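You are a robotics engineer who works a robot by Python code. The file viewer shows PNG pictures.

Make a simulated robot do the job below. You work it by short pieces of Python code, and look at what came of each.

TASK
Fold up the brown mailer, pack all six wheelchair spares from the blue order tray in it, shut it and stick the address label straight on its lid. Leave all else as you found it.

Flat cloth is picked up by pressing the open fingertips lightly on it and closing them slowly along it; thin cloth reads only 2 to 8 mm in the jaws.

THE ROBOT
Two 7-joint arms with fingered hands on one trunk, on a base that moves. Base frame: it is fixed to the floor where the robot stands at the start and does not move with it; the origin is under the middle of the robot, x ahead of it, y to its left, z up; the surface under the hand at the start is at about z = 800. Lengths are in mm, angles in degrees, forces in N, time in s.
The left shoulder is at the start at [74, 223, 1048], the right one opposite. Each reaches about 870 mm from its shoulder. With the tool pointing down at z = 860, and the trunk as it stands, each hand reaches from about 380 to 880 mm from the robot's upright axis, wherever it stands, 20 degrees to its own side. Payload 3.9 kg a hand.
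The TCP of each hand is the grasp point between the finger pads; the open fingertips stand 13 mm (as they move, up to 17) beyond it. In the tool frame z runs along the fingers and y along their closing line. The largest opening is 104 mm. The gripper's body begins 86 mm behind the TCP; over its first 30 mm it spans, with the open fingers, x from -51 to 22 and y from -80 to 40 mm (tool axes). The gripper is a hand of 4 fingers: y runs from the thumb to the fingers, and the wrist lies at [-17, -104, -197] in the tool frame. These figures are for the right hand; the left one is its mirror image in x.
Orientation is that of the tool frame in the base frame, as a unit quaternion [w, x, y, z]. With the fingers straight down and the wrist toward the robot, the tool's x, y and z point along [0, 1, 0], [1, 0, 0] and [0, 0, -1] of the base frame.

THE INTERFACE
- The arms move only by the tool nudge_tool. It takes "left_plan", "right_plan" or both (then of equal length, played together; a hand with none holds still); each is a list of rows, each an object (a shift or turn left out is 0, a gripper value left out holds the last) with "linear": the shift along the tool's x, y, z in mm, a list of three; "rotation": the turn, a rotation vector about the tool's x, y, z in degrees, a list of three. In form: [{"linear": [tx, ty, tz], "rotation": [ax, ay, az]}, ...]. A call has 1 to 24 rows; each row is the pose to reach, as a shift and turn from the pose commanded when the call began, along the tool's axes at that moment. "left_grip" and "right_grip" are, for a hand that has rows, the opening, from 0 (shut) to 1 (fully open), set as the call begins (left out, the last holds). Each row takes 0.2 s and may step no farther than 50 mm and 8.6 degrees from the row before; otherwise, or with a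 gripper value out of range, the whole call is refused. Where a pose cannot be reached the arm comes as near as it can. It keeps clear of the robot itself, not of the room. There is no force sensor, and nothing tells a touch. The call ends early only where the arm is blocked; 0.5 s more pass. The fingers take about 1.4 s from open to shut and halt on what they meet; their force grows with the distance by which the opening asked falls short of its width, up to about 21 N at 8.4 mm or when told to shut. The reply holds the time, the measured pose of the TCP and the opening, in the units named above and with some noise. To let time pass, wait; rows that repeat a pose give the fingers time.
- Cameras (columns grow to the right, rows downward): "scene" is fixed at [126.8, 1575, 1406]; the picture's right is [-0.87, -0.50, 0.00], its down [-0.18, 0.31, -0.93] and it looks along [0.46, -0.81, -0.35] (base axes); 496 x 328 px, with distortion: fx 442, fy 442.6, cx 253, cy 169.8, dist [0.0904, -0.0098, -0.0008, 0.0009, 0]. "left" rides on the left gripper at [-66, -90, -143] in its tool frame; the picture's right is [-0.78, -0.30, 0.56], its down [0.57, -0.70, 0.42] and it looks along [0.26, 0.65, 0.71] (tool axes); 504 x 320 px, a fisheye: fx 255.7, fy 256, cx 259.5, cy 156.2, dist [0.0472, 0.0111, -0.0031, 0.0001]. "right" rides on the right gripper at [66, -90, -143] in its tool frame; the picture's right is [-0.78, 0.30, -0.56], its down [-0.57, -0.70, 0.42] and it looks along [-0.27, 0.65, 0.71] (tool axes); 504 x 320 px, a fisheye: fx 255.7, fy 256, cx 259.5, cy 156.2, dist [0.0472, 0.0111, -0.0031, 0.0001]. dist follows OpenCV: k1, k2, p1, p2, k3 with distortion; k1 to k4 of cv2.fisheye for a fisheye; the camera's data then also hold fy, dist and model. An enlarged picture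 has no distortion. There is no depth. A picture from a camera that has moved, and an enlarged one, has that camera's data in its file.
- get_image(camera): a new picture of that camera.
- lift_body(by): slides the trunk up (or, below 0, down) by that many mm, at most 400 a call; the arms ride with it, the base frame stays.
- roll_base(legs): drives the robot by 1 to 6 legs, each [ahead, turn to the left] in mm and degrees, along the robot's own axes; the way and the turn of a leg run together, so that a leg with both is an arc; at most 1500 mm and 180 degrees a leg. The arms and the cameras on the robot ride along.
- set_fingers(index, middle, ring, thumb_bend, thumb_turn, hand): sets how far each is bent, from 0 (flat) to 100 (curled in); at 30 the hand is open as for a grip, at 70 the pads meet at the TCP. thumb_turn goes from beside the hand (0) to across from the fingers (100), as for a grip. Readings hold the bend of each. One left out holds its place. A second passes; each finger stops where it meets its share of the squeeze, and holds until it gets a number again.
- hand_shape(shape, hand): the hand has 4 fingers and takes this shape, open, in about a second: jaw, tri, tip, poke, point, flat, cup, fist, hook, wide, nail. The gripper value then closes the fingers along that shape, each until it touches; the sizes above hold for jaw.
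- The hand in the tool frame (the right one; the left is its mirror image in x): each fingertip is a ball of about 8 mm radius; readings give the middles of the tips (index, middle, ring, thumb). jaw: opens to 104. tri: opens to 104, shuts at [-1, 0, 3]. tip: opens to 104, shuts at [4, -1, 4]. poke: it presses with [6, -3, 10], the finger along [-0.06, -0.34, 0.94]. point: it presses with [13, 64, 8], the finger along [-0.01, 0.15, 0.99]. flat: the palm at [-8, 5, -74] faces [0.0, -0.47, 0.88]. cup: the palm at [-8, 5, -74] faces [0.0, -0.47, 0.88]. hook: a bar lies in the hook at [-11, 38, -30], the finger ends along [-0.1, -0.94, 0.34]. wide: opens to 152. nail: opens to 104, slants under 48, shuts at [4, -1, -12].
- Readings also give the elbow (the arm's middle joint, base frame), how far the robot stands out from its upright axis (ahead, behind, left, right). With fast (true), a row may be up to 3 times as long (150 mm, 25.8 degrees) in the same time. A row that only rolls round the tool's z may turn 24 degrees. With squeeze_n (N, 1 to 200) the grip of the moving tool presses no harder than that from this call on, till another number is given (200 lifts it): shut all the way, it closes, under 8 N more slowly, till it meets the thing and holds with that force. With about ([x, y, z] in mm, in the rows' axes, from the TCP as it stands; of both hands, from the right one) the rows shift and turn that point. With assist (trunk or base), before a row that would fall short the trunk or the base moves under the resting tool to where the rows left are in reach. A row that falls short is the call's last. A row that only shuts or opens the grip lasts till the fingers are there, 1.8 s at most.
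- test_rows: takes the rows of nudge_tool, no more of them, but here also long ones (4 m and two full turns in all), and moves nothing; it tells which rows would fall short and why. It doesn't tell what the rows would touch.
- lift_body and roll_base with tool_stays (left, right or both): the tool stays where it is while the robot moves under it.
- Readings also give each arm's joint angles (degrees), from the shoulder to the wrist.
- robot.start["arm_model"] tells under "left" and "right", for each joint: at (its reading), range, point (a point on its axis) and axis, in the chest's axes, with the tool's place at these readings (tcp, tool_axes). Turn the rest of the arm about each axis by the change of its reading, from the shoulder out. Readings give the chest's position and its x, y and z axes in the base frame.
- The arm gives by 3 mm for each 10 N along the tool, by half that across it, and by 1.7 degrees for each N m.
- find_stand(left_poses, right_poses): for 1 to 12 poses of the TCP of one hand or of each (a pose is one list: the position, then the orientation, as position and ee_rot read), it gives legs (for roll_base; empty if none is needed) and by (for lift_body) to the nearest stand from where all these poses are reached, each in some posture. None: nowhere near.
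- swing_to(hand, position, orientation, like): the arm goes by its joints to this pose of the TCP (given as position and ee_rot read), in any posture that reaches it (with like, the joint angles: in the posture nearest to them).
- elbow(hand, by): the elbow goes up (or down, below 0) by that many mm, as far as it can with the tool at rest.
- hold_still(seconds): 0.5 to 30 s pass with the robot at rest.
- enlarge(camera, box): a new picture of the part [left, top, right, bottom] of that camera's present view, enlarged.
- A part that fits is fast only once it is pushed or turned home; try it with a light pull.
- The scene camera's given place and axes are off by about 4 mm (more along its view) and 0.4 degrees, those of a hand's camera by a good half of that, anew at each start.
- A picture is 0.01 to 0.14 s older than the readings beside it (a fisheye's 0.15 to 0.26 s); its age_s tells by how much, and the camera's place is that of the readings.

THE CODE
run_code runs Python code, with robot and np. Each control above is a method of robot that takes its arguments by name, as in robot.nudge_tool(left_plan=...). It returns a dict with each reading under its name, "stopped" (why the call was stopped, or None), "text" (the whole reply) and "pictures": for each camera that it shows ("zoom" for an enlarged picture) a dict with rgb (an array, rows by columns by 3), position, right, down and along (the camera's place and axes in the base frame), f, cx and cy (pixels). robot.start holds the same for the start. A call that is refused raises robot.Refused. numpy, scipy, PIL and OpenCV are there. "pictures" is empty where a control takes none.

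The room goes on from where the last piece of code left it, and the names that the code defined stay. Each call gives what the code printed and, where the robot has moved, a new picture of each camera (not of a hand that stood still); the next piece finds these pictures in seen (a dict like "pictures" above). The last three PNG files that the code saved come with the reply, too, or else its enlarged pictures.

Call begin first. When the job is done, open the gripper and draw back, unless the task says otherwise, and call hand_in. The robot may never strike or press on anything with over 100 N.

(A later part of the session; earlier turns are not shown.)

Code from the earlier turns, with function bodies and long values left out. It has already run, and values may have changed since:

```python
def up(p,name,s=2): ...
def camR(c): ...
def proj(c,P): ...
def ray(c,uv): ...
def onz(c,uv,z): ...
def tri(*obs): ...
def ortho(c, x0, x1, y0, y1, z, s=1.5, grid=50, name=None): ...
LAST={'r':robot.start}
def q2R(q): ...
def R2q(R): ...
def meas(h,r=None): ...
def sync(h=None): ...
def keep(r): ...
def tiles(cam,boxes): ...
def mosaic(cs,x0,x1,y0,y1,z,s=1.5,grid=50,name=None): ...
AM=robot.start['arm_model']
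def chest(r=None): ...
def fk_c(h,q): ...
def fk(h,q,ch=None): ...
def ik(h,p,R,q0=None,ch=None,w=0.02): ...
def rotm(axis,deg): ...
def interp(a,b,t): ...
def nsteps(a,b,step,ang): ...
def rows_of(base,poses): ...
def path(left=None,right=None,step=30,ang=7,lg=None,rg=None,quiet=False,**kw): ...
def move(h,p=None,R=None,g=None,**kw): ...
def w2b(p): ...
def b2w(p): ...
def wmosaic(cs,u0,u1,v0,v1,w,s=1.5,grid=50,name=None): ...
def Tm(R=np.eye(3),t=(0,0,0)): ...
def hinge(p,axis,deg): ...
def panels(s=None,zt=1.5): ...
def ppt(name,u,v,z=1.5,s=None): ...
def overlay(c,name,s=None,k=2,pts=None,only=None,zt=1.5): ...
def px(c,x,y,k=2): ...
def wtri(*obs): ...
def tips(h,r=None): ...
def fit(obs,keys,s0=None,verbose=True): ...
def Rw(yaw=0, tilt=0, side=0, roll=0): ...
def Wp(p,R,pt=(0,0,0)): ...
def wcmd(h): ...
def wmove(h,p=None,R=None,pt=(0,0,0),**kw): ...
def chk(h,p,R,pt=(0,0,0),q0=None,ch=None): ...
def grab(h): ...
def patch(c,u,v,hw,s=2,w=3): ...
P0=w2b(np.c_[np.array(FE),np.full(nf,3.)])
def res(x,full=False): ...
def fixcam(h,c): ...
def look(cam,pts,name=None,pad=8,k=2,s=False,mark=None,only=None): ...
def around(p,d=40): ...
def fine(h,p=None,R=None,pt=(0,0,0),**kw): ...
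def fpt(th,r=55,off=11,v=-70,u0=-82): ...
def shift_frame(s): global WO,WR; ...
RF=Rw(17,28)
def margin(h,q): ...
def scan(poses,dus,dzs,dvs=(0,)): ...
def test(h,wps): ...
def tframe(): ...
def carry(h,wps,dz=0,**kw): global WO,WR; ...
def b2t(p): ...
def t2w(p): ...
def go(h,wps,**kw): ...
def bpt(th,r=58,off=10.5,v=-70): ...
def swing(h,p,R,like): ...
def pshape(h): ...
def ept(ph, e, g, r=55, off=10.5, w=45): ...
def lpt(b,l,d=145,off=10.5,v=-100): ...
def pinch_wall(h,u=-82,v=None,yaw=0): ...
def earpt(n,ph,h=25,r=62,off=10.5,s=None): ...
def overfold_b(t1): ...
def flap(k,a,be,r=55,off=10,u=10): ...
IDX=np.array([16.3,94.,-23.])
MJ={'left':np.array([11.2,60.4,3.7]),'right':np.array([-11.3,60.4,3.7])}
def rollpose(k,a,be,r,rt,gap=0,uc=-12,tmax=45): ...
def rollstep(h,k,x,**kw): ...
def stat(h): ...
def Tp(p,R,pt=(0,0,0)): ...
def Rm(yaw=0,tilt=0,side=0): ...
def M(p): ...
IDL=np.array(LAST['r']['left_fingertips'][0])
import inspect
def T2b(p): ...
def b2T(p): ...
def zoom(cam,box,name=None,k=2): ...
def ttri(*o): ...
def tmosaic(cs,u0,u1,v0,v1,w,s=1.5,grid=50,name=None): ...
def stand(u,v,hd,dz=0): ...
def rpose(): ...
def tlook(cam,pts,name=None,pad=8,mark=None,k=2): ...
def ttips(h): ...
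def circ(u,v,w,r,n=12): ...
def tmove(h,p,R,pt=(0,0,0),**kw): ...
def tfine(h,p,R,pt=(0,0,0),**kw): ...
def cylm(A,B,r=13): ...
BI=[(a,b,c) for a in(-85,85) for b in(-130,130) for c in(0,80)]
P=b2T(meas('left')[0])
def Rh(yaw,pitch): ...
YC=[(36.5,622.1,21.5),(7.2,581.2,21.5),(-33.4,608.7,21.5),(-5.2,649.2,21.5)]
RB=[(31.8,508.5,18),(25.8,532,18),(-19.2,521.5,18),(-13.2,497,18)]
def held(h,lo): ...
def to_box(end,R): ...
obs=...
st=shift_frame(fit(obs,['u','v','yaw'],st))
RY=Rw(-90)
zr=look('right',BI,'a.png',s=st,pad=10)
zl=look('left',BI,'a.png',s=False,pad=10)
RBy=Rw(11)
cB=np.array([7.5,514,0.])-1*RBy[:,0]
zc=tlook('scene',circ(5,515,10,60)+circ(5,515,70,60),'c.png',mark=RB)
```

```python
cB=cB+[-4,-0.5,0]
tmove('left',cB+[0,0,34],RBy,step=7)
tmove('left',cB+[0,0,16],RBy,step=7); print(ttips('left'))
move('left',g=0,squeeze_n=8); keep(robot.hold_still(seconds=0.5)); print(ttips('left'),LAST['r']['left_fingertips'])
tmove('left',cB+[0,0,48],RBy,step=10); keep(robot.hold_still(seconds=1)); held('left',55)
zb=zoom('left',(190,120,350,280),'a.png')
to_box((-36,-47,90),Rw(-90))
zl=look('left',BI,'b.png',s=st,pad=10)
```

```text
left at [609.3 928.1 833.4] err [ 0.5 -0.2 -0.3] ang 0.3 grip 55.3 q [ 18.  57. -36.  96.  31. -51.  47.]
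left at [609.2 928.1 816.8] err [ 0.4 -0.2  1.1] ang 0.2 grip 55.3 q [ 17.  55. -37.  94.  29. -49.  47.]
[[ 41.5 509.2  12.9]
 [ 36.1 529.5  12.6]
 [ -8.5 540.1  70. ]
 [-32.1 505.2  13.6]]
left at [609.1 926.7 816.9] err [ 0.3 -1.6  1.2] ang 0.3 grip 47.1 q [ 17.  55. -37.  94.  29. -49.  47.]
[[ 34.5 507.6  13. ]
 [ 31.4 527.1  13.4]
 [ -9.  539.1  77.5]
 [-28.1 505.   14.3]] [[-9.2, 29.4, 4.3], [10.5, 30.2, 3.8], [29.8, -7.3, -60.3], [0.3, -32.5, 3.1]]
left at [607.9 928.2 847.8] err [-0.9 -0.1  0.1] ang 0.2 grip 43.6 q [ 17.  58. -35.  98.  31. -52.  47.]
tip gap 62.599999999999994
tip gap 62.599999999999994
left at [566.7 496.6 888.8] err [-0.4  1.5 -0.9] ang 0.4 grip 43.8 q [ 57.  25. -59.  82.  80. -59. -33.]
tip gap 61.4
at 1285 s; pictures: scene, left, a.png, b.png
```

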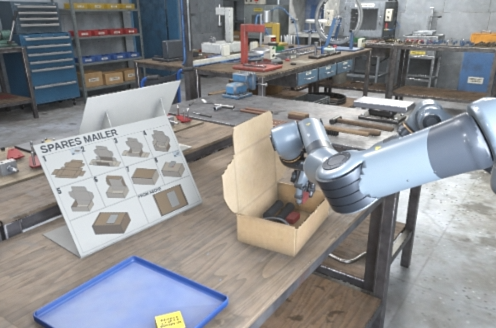

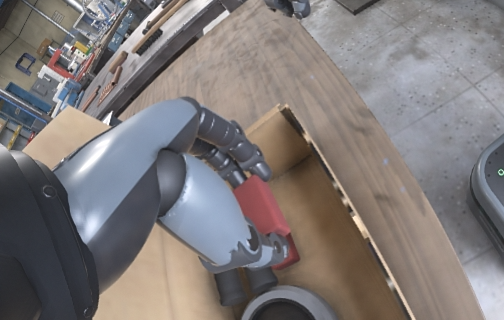

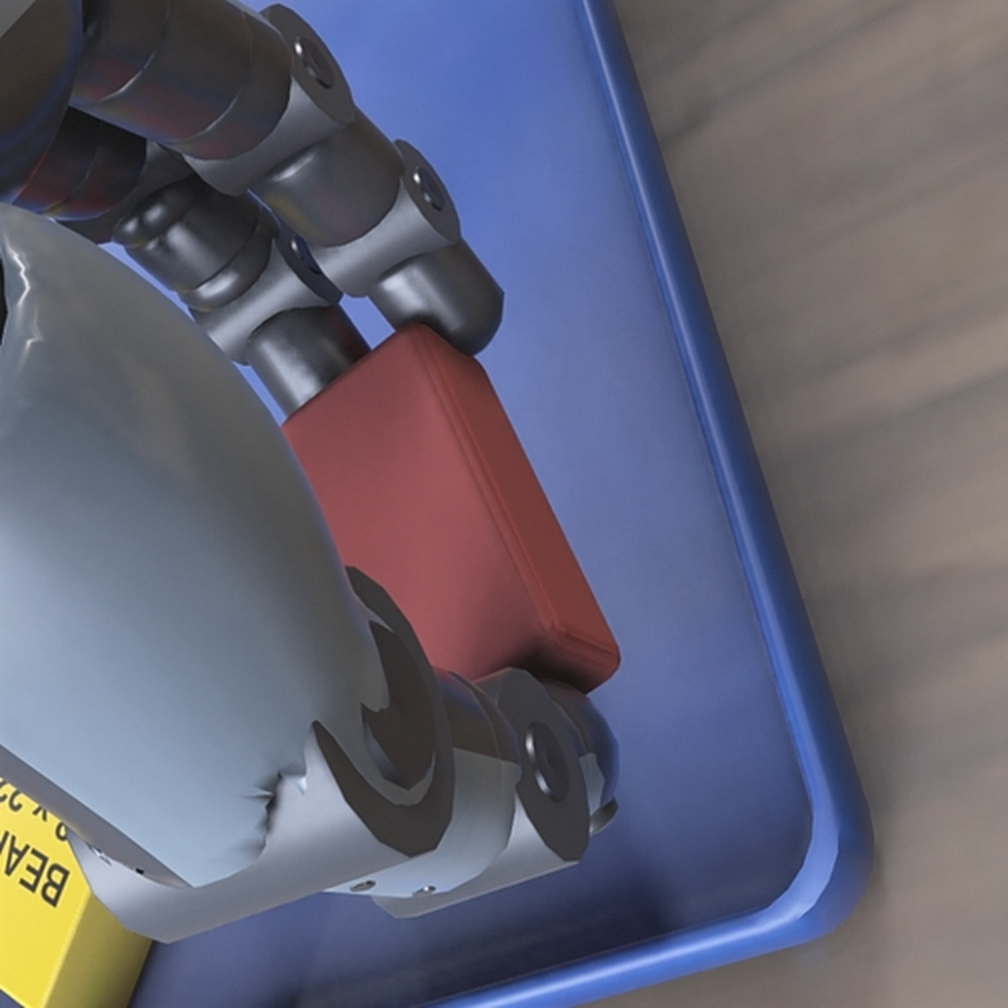

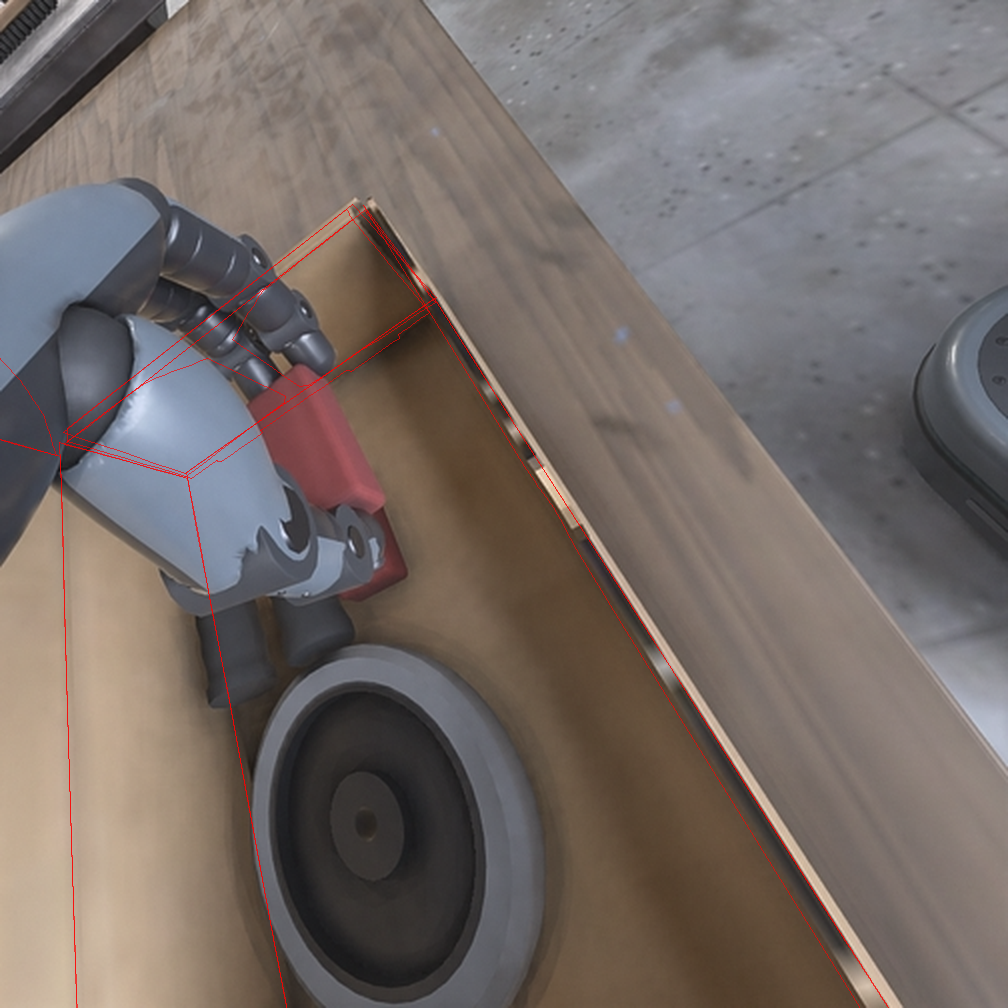

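```python
go('left',[Wp((-37,-47,55),RY)],step=15)
fine('left',(-37,-47,36),RY,step=10)
wmove('left',(-37,-47,19.5),RY,step=6)
wmove('left',(-18,-47,20),RY,step=4); 
wmove('left',(-18,-47,18),RY,step=4); print(tips('left'))
move('left',g=0.52,squeeze_n=200); keep(robot.hold_still(seconds=0.5))
go('left',[Wp((-20,-47,50),RY),Wp((-30,-40,115),RY)],step=15)
go('left',[Wp((-30,60,125),Rw(-60))],step=30)
zl=look('left',BI,'a.png',s=st,pad=10)
RYy=Rw(-35); cY=np.array([1,614,0.])-1*RYy[:,0]
go('left',[Wp((-35,215,120),Rw(-45)),Tp((-10,470,90),Rw(-35)),Tp(cY+[0,0,70],RYy)],step=45,ang=8,lg=0.62)
tfine('left',cY+[0,0,42],RYy,step=15); print(ttips('left'))
zb=tlook('left',circ(1,615,10,60),'b.png',mark=YC)
```

```text
left at [564.6 493.9 854.4] err [-1.5 -1.2 -0.3] ang 0.3 grip 42.3 q [ 55.  23. -60.  78.  78. -57. -35.]
left at [566.3 493.  833.9] err [ 0.2 -2.1 -1.8] ang 0.4 grip 41.8 q [ 54.  21. -61.  74.  79. -56. -39.]
left at [563.9 493.1 818.5] err [-2.2 -2.  -0.7] ang 0.4 grip 41.8 q [ 53.  20. -61.  72.  79. -55. -40.]
left at [583.2 493.  819. ] err [-1.9 -2.6 -0.7] ang 0.4 grip 42.6 q [ 56.  17. -60.  65.  82. -56. -45.]
left at [585.1 493.5 817.6] err [ 0.  -2.1 -0.1] ang 0.4 grip 42.6 q [ 56.  17. -60.  65.  82. -55. -45.]
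[[-26.8 -75.6  13.3]
 [ -7.7 -80.3  13.6]
 [ 13.  -45.1  82.1]
 [-17.7 -19.7  15.9]]
left at [585.3 493.6 817.3] err [ 0.2 -2.  -0.4] ang 0.4 grip 52.3 q [ 56.  17. -60.  65.  82. -55. -45.]
left at [571.3 500.7 914. ] err [-1.6 -1.6 -0.7] ang 0.4 grip 53.2 q [ 59.  26. -57.  83.  82. -62. -33.]
left at [570.  601.4 924.6] err [-0.3 -0.8 -0.1] ang 0.5 grip 53.2 q [ 47.  45. -55. 106.  61. -56.   4.]
left at [ 616.8 1026.3  866.9] err [ 1.6 -2.5 -2.8] ang 0.8 grip 63.0 q [ 32.  66. -34.  70. 100. -55. -48.]
left at [ 613.9 1027.9  840.9] err [-1.3 -0.9 -0.8] ang 0.4 grip 63.0 q [ 32.  64. -36.  67. 101. -52. -50.]
[[ 24.9 581.8  37.1]
 [ 37.8 598.9  36.7]
 [ 11.  640.4  94.9]
 [-34.7 635.6  39. ]]
at 1310 s; pictures: scene, left, a.png, b.png
```

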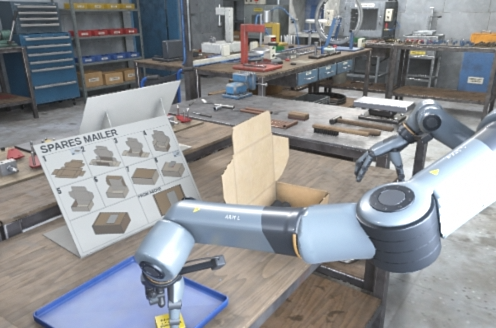

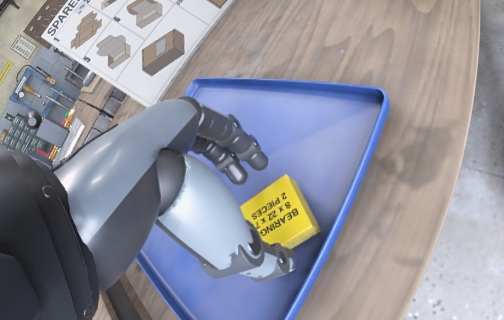

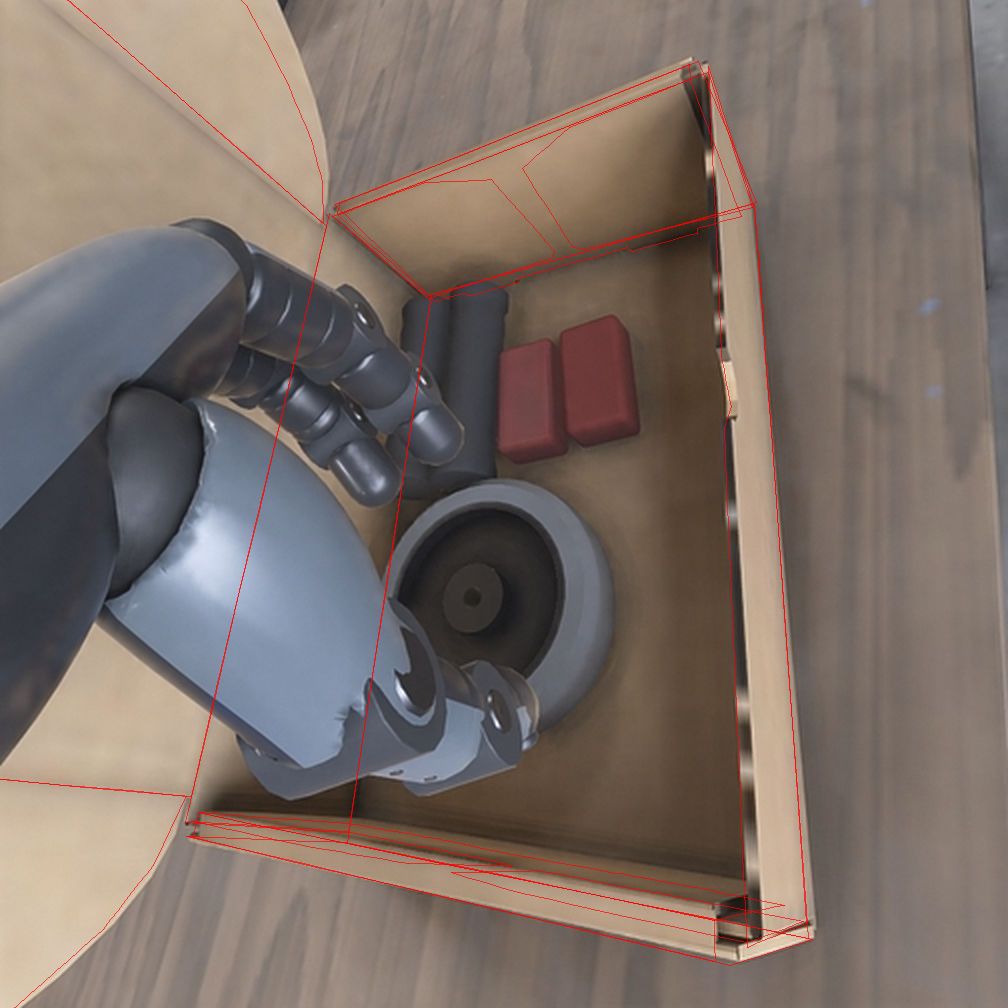

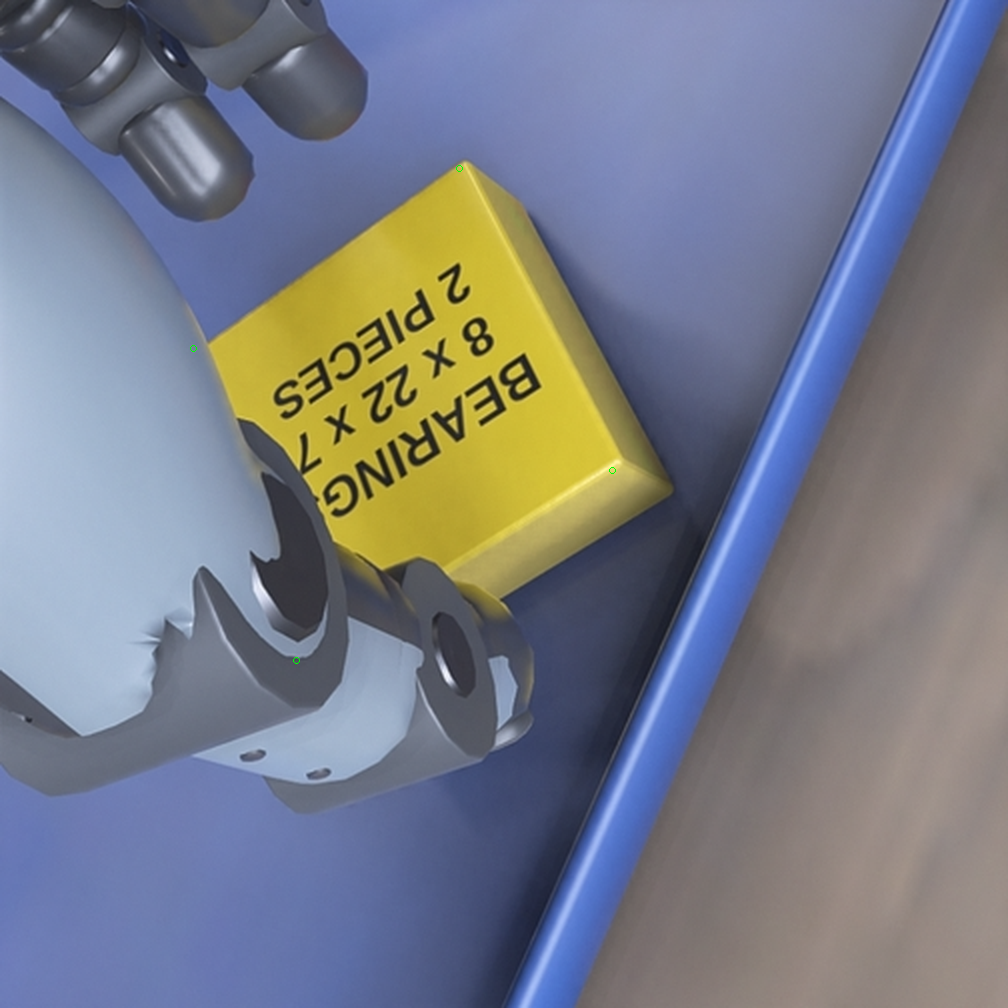

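```python
cY=cY+2.5*RYy[:,1]+2*RYy[:,0]
tmove('left',cY+[0,0,36],RYy,step=7,g=0.58)
tmove('left',cY+[0,0,17.5],RYy,step=7); print(ttips('left'))
move('left',g=0,squeeze_n=8); keep(robot.hold_still(seconds=0.5)); print(ttips('left'),LAST['r']['left_fingertips'])
wg=b2T(meas('left')[0])[2]
tmove('left',cY+[0,0,50],RYy,step=10); keep(robot.hold_still(seconds=1)); held('left',55)
zb=zoom('left',(190,120,350,280),'a.png')
go('left',[Tp((-10,470,52),Rw(-40)),Wp((-30,250,55),Rw(-50))],step=25,ang=6,quiet=True); held('left',55)
go('left',[Wp((-30,215,112),Rw(-55)),Wp((-15,70,112),Rw(-80)),Wp((15,58,80),Rw(-88))],step=25,ang=6); held('left',55)
zl=look('left',BI,'b.png',s=False,pad=10,mark=circ(22,43,15,50)+[(22,43,26)]); print(wg)
```

```text
left at [ 618.1 1026.9  834.6] err [-0.3 -1.8 -1.1] ang 0.4 grip 59.5 q [ 33.  62. -37.  65. 100. -52. -51.]
left at [ 617.5 1028.7  817.6] err [-0.9  0.   0.4] ang 0.4 grip 59.5 q [ 33.  60. -37.  62. 100. -52. -53.]
[[ 28.1 583.3  13.2]
 [ 40.  600.7  13.8]
 [ 14.8 641.7  72. ]
 [-28.8 636.   14.9]]
left at [ 617.4 1028.8  817.7] err [-1.   0.1  0.5] ang 0.5 grip 46.5 q [ 33.  60. -37.  62. 100. -52. -53.]
[[ 21.8 588.   14.7]
 [ 34.3 605.8  14.1]
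 [ 15.8 640.9  80.6]
 [-23.5 631.6  15.5]] [[-9.7, 30.2, 3.1], [12.1, 30.2, 3.7], [30.0, -5.7, -62.6], [-0.2, -31.9, 2.7]]
left at [ 617.6 1027.6  849.4] err [-0.8 -1.1 -0.3] ang 0.5 grip 44.3 q [ 33.  64. -36.  67. 100. -53. -49.]
tip gap 62.099999999999994
tip gap 62.099999999999994
left at [614.6 599.6 879.9] err [-0.7 -1.8  0.2] ang 0.2 grip 43.8 q [ 55.  33. -55.  76.  89. -62. -47.]
tip gap 62.099999999999994
18.0
at 1328 s; pictures: scene, left, a.png, b.png
```

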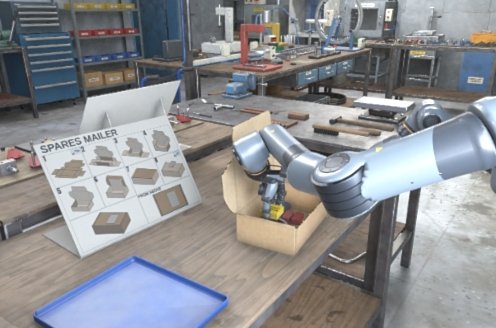

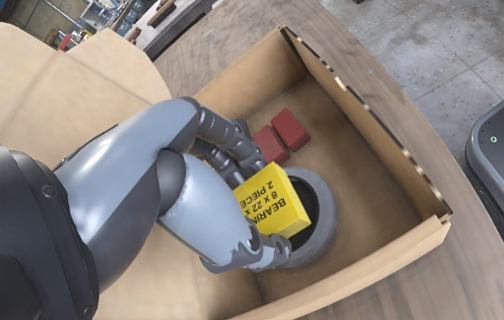

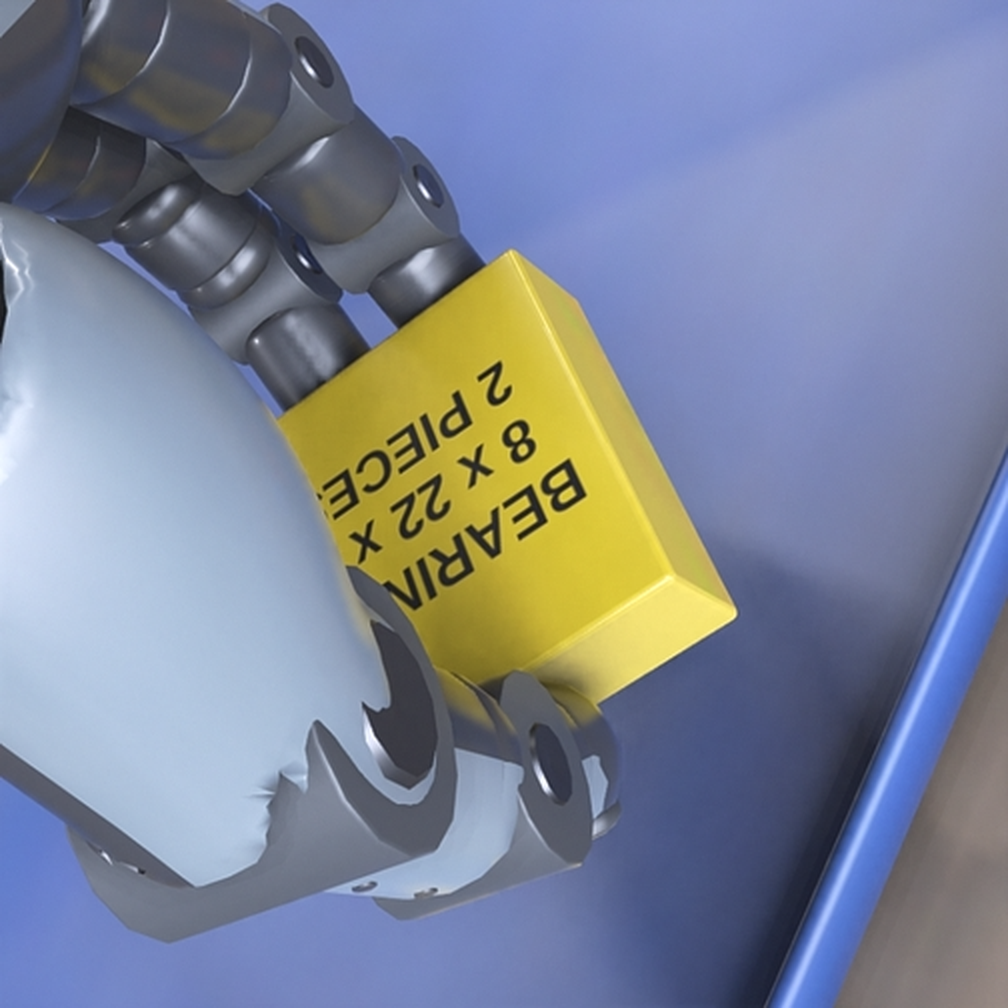

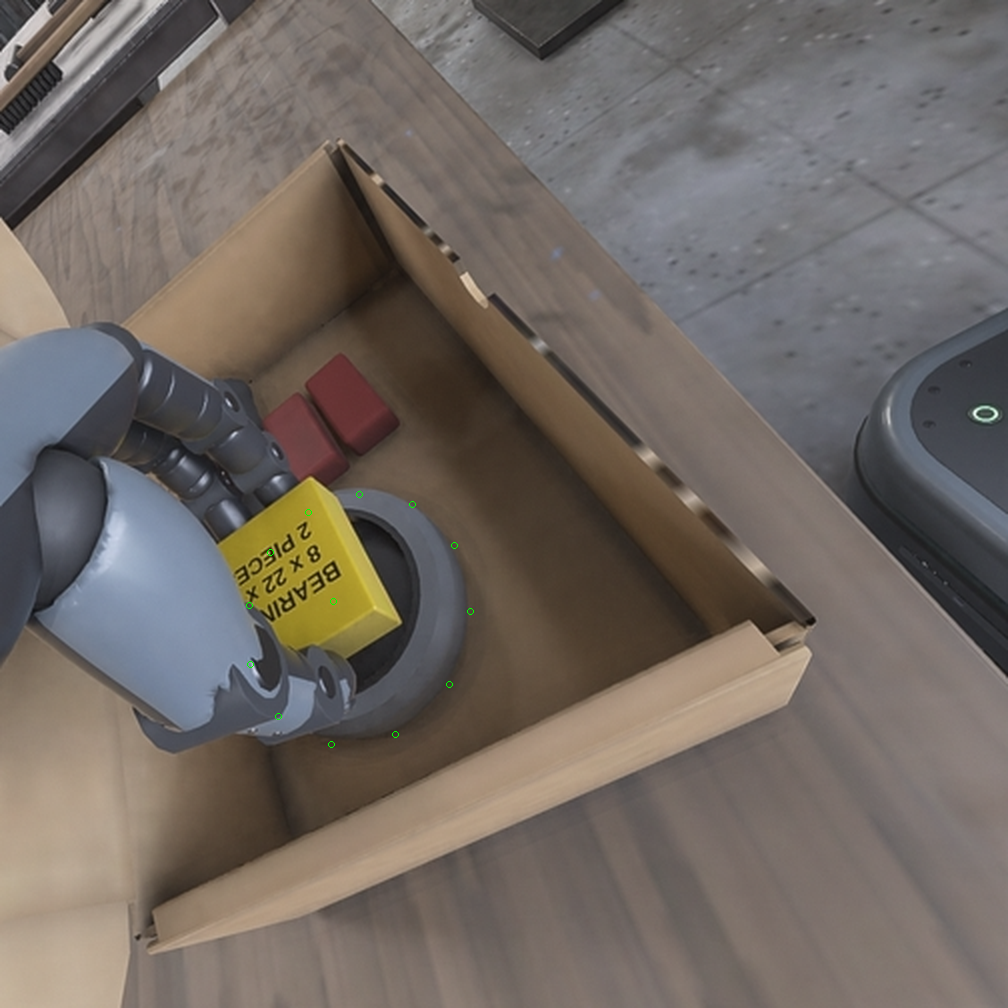

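```python
RY2=Rw(-88)
fine('left',(20,57,55),RY2,step=10)
wmove('left',(20,57,42),RY2,step=5); print(tips('left'))
move('left',g=0.58,squeeze_n=200); keep(robot.hold_still(seconds=0.5))
go('left',[Wp((19,57,70),RY2),Wp((0,60,125),RY2)],step=15)
go('left',[Wp((-30,120,140),Rw(-45)),Wp((-10,110,140),Rw(0))],step=30)
zl=look('left',BI,'a.png',s=st,pad=10)
wmosaic([zl],-100,100,-140,140,22,3.5,20,'b.png')
```

```text
left at [618.  600.5 856.3] err [-2.3 -0.   1.6] ang 0.3 grip 43.8 q [ 55.  30. -55.  70.  89. -61. -50.]
left at [620.4 600.1 843.4] err [ 0.1 -0.4  1.7] ang 0.2 grip 43.8 q [ 54.  29. -55.  68.  89. -60. -52.]
[[ 11.4  26.1  40.7]
 [ 33.2  26.8  40. ]
 [ 50.5  61.2 108.3]
 [ 18.8  88.4  40.9]]
left at [620.4 600.1 843.5] err [ 0.1 -0.4  1.8] ang 0.2 grip 61.2 q [ 54.  29. -55.  68.  89. -60. -52.]
left at [600.8 604.  925.1] err [0.6 1.  0.4] ang 0.2 grip 61.8 q [ 56.  38. -53.  85.  90. -65. -41.]
left at [590.5 651.7 940.3] err [ 1.6 -1.   0.6] ang 0.2 grip 61.8 q [ 42.  40. -54. 110.  23. -82.  69.]
at 1345 s; pictures: scene, left, a.png, b.png
```

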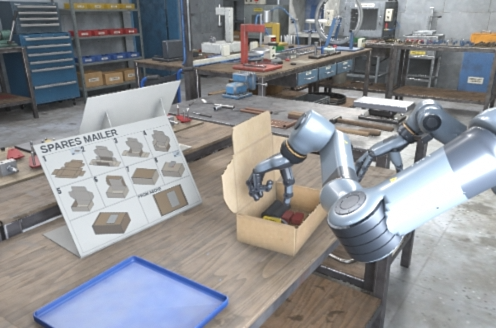

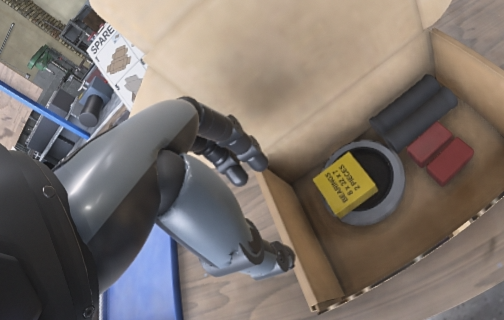

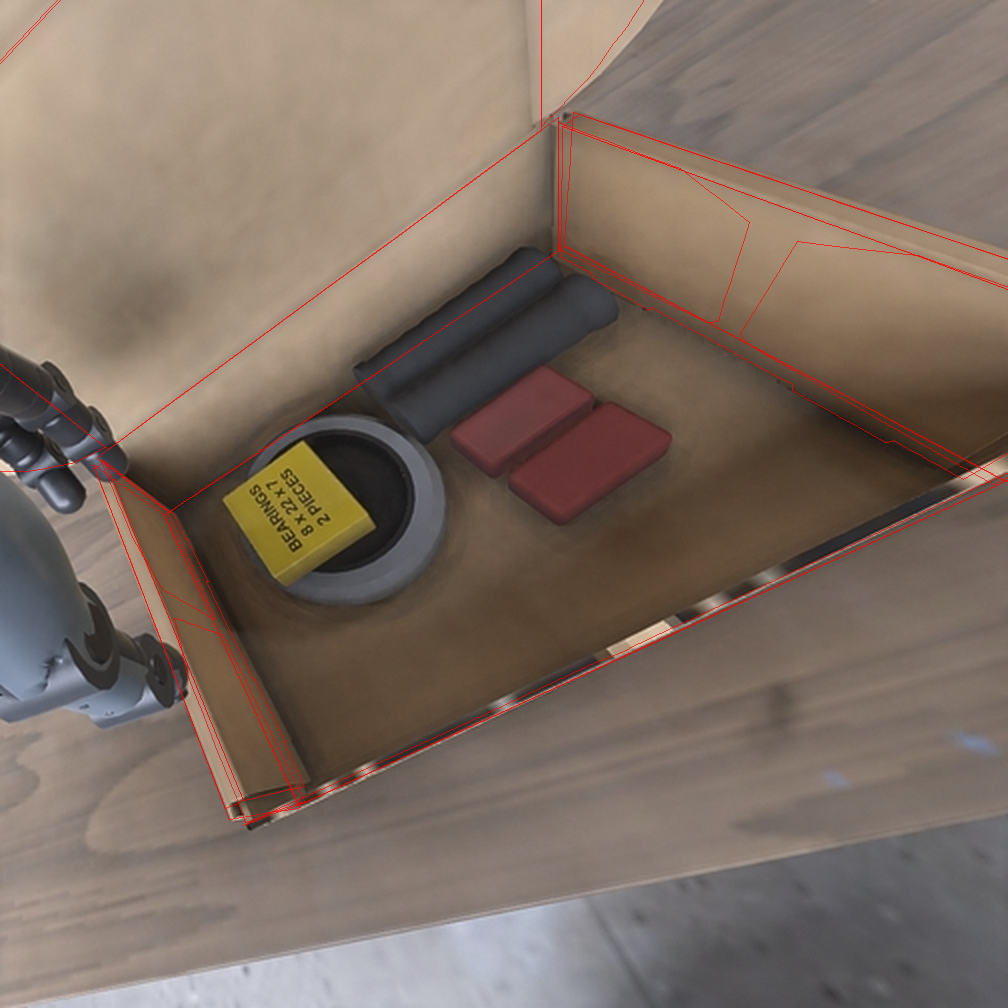

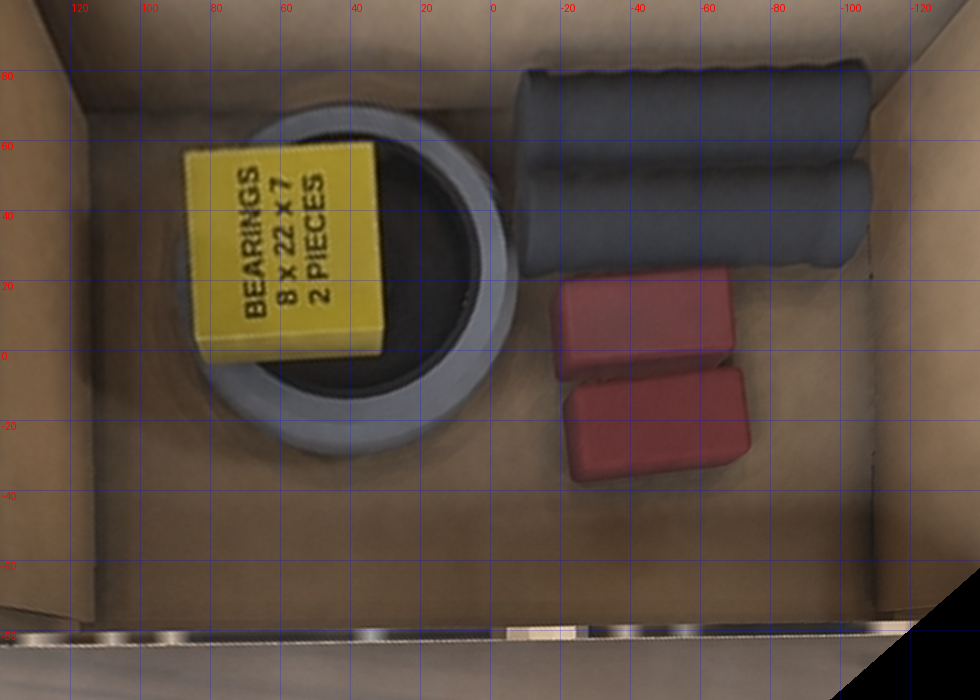

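```python
go('left',[Wp((-120,220,170),Rw(-20)),Wp((-190,260,170),Rw(-20))],step=40)
print(IDX,IDL,MJ)
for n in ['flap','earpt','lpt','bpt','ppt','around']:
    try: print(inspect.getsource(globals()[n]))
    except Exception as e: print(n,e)
pshape('left'); pshape('right')
print(AM['left']['range'])
P=b2T(meas('left')[0]); zc=tlook('scene',circ(P[0],P[1],P[2]-20,150)+circ(P[0],P[1],P[2]+180,150),'c.png',mark=list(ttips('left'))+[P])
print(b2w(zc['position']))
```

```text
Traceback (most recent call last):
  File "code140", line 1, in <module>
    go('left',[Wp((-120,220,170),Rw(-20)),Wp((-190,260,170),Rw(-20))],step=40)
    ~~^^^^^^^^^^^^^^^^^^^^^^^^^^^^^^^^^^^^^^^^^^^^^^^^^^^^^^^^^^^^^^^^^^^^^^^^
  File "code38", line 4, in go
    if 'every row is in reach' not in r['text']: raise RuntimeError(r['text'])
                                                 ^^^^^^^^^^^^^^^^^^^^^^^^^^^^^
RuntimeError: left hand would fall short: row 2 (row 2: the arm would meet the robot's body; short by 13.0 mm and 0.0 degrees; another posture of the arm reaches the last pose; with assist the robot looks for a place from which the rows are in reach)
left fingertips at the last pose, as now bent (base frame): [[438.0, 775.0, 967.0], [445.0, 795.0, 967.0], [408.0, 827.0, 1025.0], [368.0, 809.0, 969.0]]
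at 1347 s; pictures: scene
```

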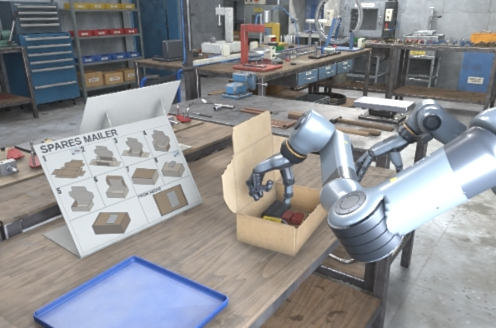

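```python
go('left',[Wp((-90,220,170),Rw(-20)),Wp((-120,300,170),Rw(-40))],step=40)
print(IDX,IDL,MJ)
pshape('left'); pshape('right')
print(AM['left']['range'])
P=b2T(meas('left')[0]); zc=tlook('scene',circ(P[0],P[1],P[2]-20,150)+circ(P[0],P[1],P[2]+180,150),'c.png',mark=list(ttips('left'))+[P])
print(b2w(zc['position']))
```

```text
left at [473.7 838.2 970.5] err [-0.3 -1.6  0.8] ang 0.2 grip 61.8 q [  8.  96. -25. 134.  75. -37.  13.]
[ 16.3  94.  -23. ] [-17.9  96.5 -25.8] {'left': array([11.2, 60.4,  3.7]), 'right': array([-11.3,  60.4,   3.7])}
[[-14.9, 86.9, -14.6], [10.6, -7.9, -56.4], [29.8, -9.0, -62.8], [-18.6, 29.9, -26.1]] [7.0, 100.0, 100.0, 100.0, 87.0]
[[15.9, 95.7, -24.3], [-11.6, -6.7, -55.6], [-30.5, -9.9, -61.2], [17.9, 30.3, -26.6]] [0.0, 100.0, 100.0, 100.0, 87.0]
[[-66.0, 170.0], [-23.0, 147.0], [-147.0, 147.0], [2.0, 144.0], [-164.0, 164.0], [-115.0, 115.0], [-172.0, 172.0]]
[-443.7 1034.7  604.3]
at 1363 s; pictures: scene, right, left, c.png
```

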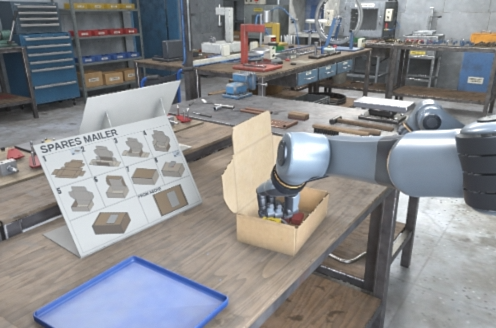

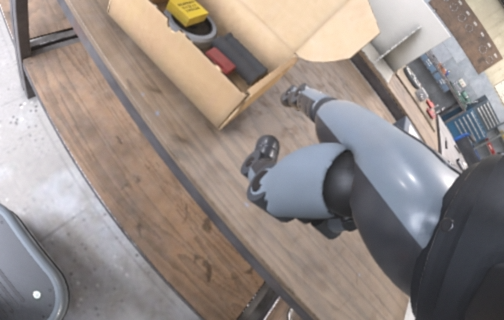

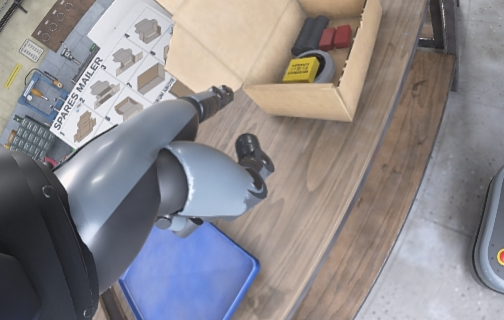

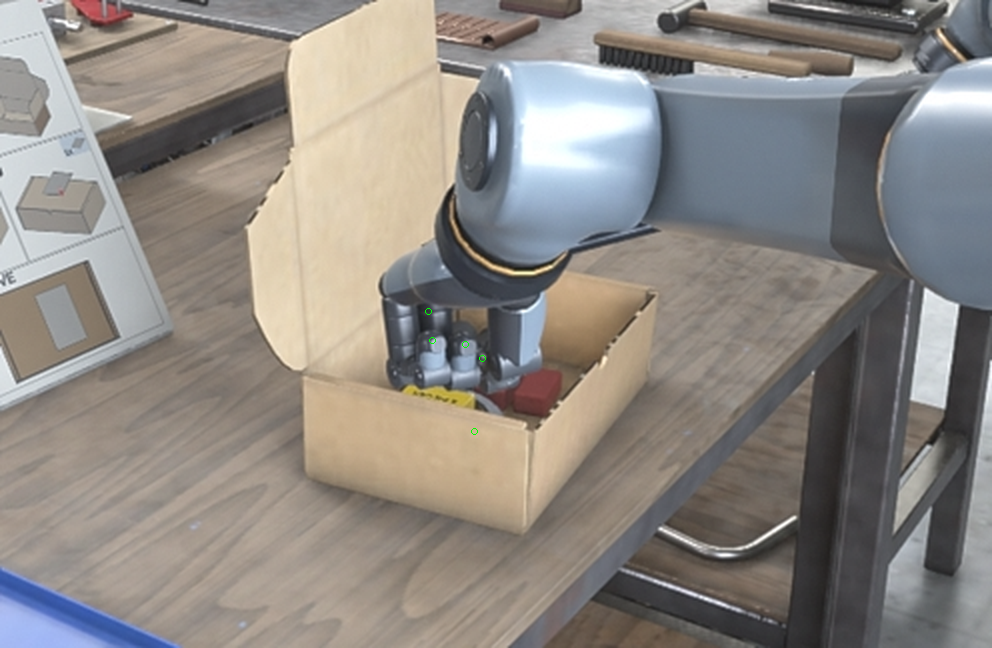

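```python
r=keep(robot.roll_base(legs=[[70,0]])); print(r['stopped'],rpose()); sync('left'); sync('right')
r=keep(robot.set_fingers(index=0,hand='left')); r=keep(robot.hold_still(seconds=1))
print(r['left_fingertips'],r['right_fingertips'])
def tipof(h): return np.array(LAST['r'][h+'_fingertips'][0],float)
def dpt(k,th,r=55,h=105,off=10.5,s=None):
    g=1 if k=='l' else -1
    return ppt('d'+k,160+h,g*(116.5+r),1.5-off,{**(s or st),'d'+k:th})
q=None
for th in (-10,30,60,90,120):
    q=chk('left',dpt('l',th),Rw(-80,0),tipof('left'),q0=q)
chk('right',(76,55,205),Rw(20,15),tipof('right'))
q=None
for th in (-10,30,60,90,120):
    q=chk('right',dpt('r',th),Rw(80,0),tipof('right'),q0=q)
chk('left',(76,-55,205),Rw(-20,15),tipof('left'))
LD=[(a,b,c) for a in(60,100) for b in(-190,190) for c in(80,315)]
zl=look('left',LD,'a.png',s=st,pad=10)
zs=look('scene',LD+BI,'b.png',s=st,pad=10)
```

```text
None (array([-502.9,  117.7]), 5.4)
[[-17.1, 98.1, -26.2], [10.6, -7.9, -56.4], [29.8, -9.0, -62.8], [-18.6, 29.9, -26.1]] [[15.9, 95.7, -24.3], [-11.6, -6.7, -55.6], [-30.5, -9.9, -61.2], [17.9, 30.3, -26.6]]
left [108. 169. 184.] q [ 47.  52. -34.  79.  96. -77. -55.] err 0.0 0.0 elbow [-237.  453.  345.]
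left [ 70. 169. 185.] q [ 40.  58. -32.  91.  97. -75. -51.] err 0.0 0.0 elbow [-268.  481.  342.]
left [ 46. 153. 185.] q [ 37.  60. -32.  98.  96. -72. -46.] err 0.0 0.0 elbow [-282.  491.  340.]
left [ 33. 127. 186.] q [ 36.  59. -33. 103.  94. -71. -42.] err 0.0 0.0 elbow [-283.  490.  336.]
left [ 36.  98. 186.] q [ 39.  57. -35. 103.  91. -70. -38.] err 0.0 0.0 elbow [-272.  478.  331.]
right [ 76  55 205] q [  4.  -0. -30. 119.  -7. -72.  10.] err 0.0 0.0 elbow [-423. -156.  151.]
right [ 108. -169.  184.] q [  47.   28.    3.   61.   61. -103.  -73.] err 0.0 0.0 elbow [-230. -284.  298.]
right [  70. -169.  185.] q [  38.   28.    7.   76.   62. -107.  -68.] err 0.0 0.0 elbow [-262. -292.  263.]
right [  46. -153.  185.] q [  33.   26.    8.   85.   62. -109.  -64.] err 0.0 0.0 elbow [-282. -289.  242.]
right [  33. -127.  186.] q [  30.   23.    7.   91.   61. -109.  -61.] err 0.0 0.0 elbow [-293. -280.  228.]
right [ 36. -98. 186.] q [  31.   21.    4.   93.   60. -108.  -58.] err 0.0 0.0 elbow [-291. -268.  224.]
left [ 76 -55 205] q [ 32.  28. -59. 115.  -1. -73.  59.] err 0.0 0.0 elbow [-274.  365.  224.]
at 1366 s; pictures: scene, right, left, a.png, b.png
```

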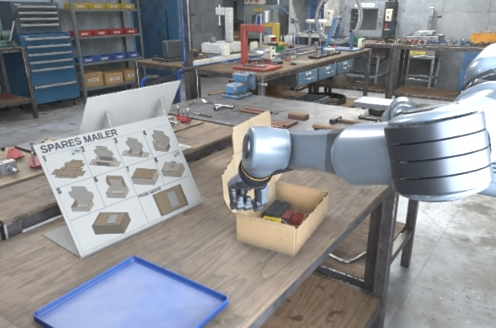

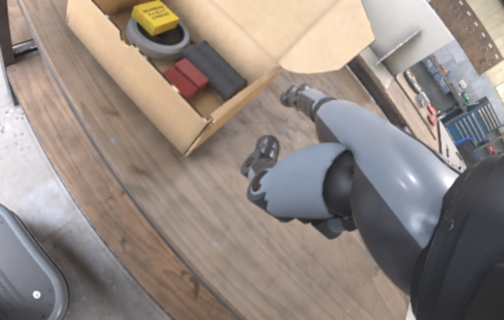

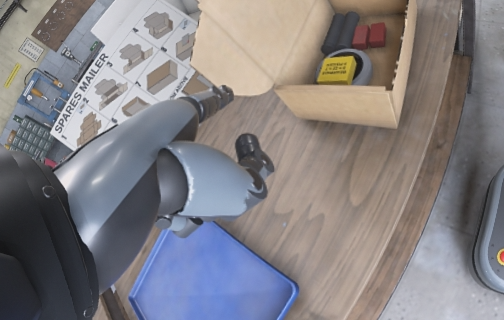

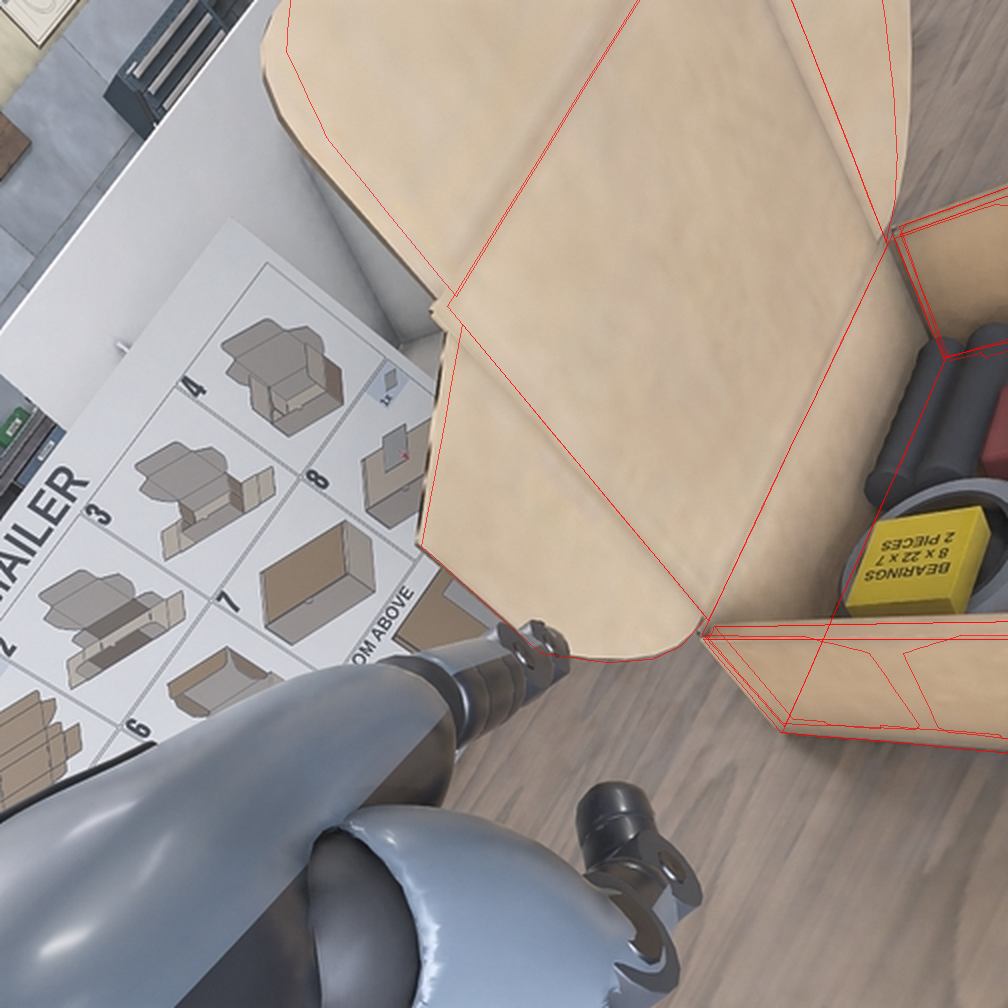

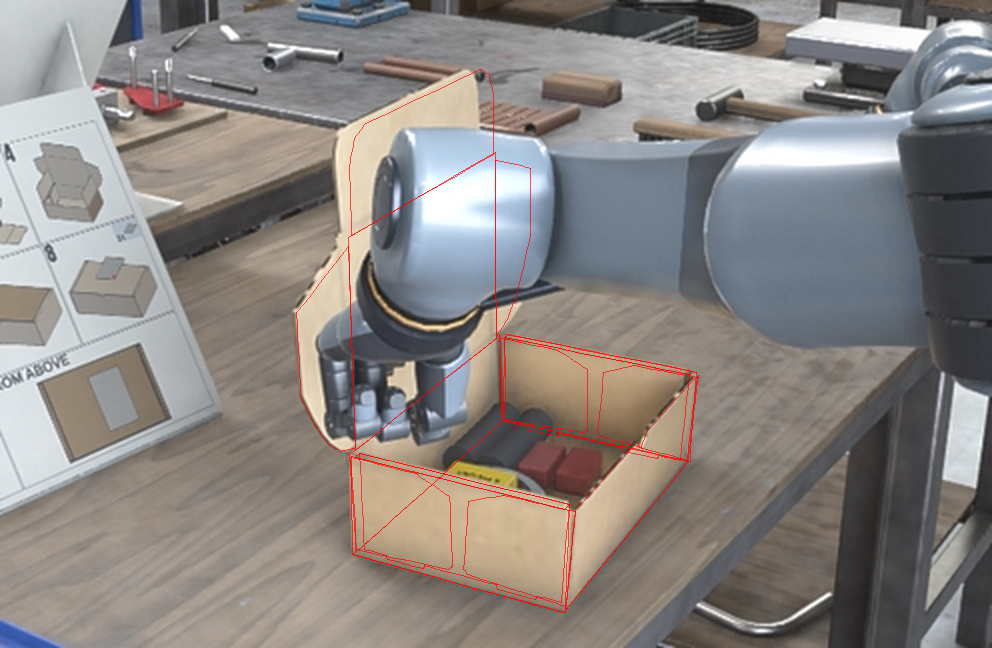

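```python
st=fit([(zl,431,308,'lid',319.5,117.5,1.5),(zl,417,543,'dl',288.5,186,1.5),(zs,296,311,'dl',288.5,186,1.5),(zs,335,236,'lid',319.5,117.5,1.5)],['lid','dl'],st)
TR_=tipof('right'); TL_=tipof('left')
def lidin(s_,v,off=10.5,s=None): return ppt('lid',160+s_,v,1.5+off,s or st)
S1=lidin(125,55,11); print(S1)
RS=Rw(20,15)
go('right',[Wp((-60,-100,200),RS,TR_),Wp(S1+[-50,-10,0],RS,TR_)],step=40)
fine('right',S1+[-12,0,0],RS,TR_,step=15); wmove('right',S1,RS,TR_,step=5)
RF=Rw(-80,0)
P0=dpt('l',-12)
go('left',[Wp((40,260,195),Rw(-60),TL_),Wp(P0+[3,70,5],RF,TL_),Wp(P0,RF,TL_)],step=30)
print(tips('left')[0],tips('right')[0])
zs=look('scene',LD+BI,'b.png',s=st,pad=10)
zl=look('left',LD,'a.png',s=st,pad=10)
```

```text
{'lid': -1.8, 'dl': 5.4} res [2.2 1.2 0.9 0.5]
[ 85.6  55.  204.9]
Traceback (most recent call last):
  File "code143", line 6, in <module>
    go('right',[Wp((-60,-100,200),RS,TR_),Wp(S1+[-50,-10,0],RS,TR_)],step=40)
    ~~^^^^^^^^^^^^^^^^^^^^^^^^^^^^^^^^^^^^^^^^^^^^^^^^^^^^^^^^^^^^^^^^^^^^^^^
  File "code38", line 4, in go
    if 'every row is in reach' not in r['text']: raise RuntimeError(r['text'])
                                                 ^^^^^^^^^^^^^^^^^^^^^^^^^^^^^
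RuntimeError: right hand would fall short: row 1, 2 (row 1: the arm would meet the robot's body; short by 53.0 mm and 13.0 degrees; another posture of the arm reaches the last pose; with assist the robot looks for a place from which the rows are in reach)
right fingertips at the last pose, as now bent (base frame): [[637.0, 589.0, 1003.0], [547.0, 525.0, 1008.0], [551.0, 505.0, 1012.0], [577.0, 568.0, 988.0]]
at 1366 s; pictures: scene
```

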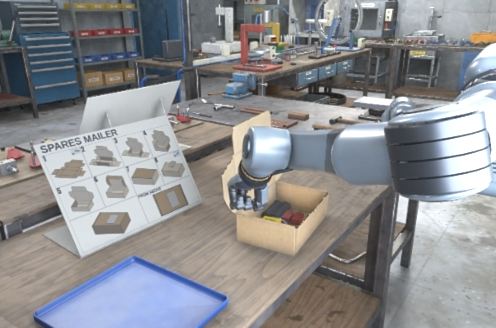

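```python
print(b2w(LAST['r']['right_elbow']),wcmd('right')[0],LAST['r']['right_joint angles'])
r=keep(robot.elbow(hand='right',by=90)); sync('right'); print(b2w(r['right_elbow']),r['right_joint angles'])
go('right',[Wp((10,-170,150),Rw(20,5),TR_),Wp((25,-100,200),RS,TR_),Wp(S1+[-45,-10,0],RS,TR_)],step=40)
fine('right',S1+[-12,0,0],RS,TR_,step=15); wmove('right',S1,RS,TR_,step=5)
RF=Rw(-80,0)
P0=dpt('l',-10)
go('left',[Wp((40,260,195),Rw(-60),TL_),Wp(P0+[3,70,5],RF,TL_),Wp(P0,RF,TL_)],step=30)
print(tips('left')[0],tips('right')[0])
zs=look('scene',LD+BI,'b.png',s=st,pad=10)
zl=look('left',LD,'a.png',s=st,pad=10)
```

```text
[-554.1 -242.2  166.7] [-142.  -200.5  119.2] [-20.8, 15.4, -7.6, 143.9, 15.2, -83.5, -0.7]
[-554.1 -242.2  166.7] [-20.8, 15.4, -7.6, 143.9, 15.2, -83.5, -0.7]
right at [567.7 543.3 956.7] err [0.8 0.6 0.4] ang 0.4 grip 50.3 q [  2.  12. -36. 127.  -5. -72.  19.]
right at [598.6 554.3 955.8] err [-1.   0.7 -0.5] ang 0.4 grip 50.3 q [  9.  14. -36. 121.  -2. -71.  23.]
right at [610.7 553.7 954.7] err [-0.9 -0.2 -1.6] ang 0.5 grip 50.3 q [ 11.  13. -35. 119.  -1. -71.  23.]
left at [709.9 812.8 953.7] err [ 0.7 -1.5 -2.2] ang 0.3 grip 52.8 q [ 50.  52. -38.  76.  99. -75. -57.]
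[115.2 167.3 180.4] [ 85.5  54.6 204.8]
at 1374 s; pictures: scene, right, left, b.png, a.png
```

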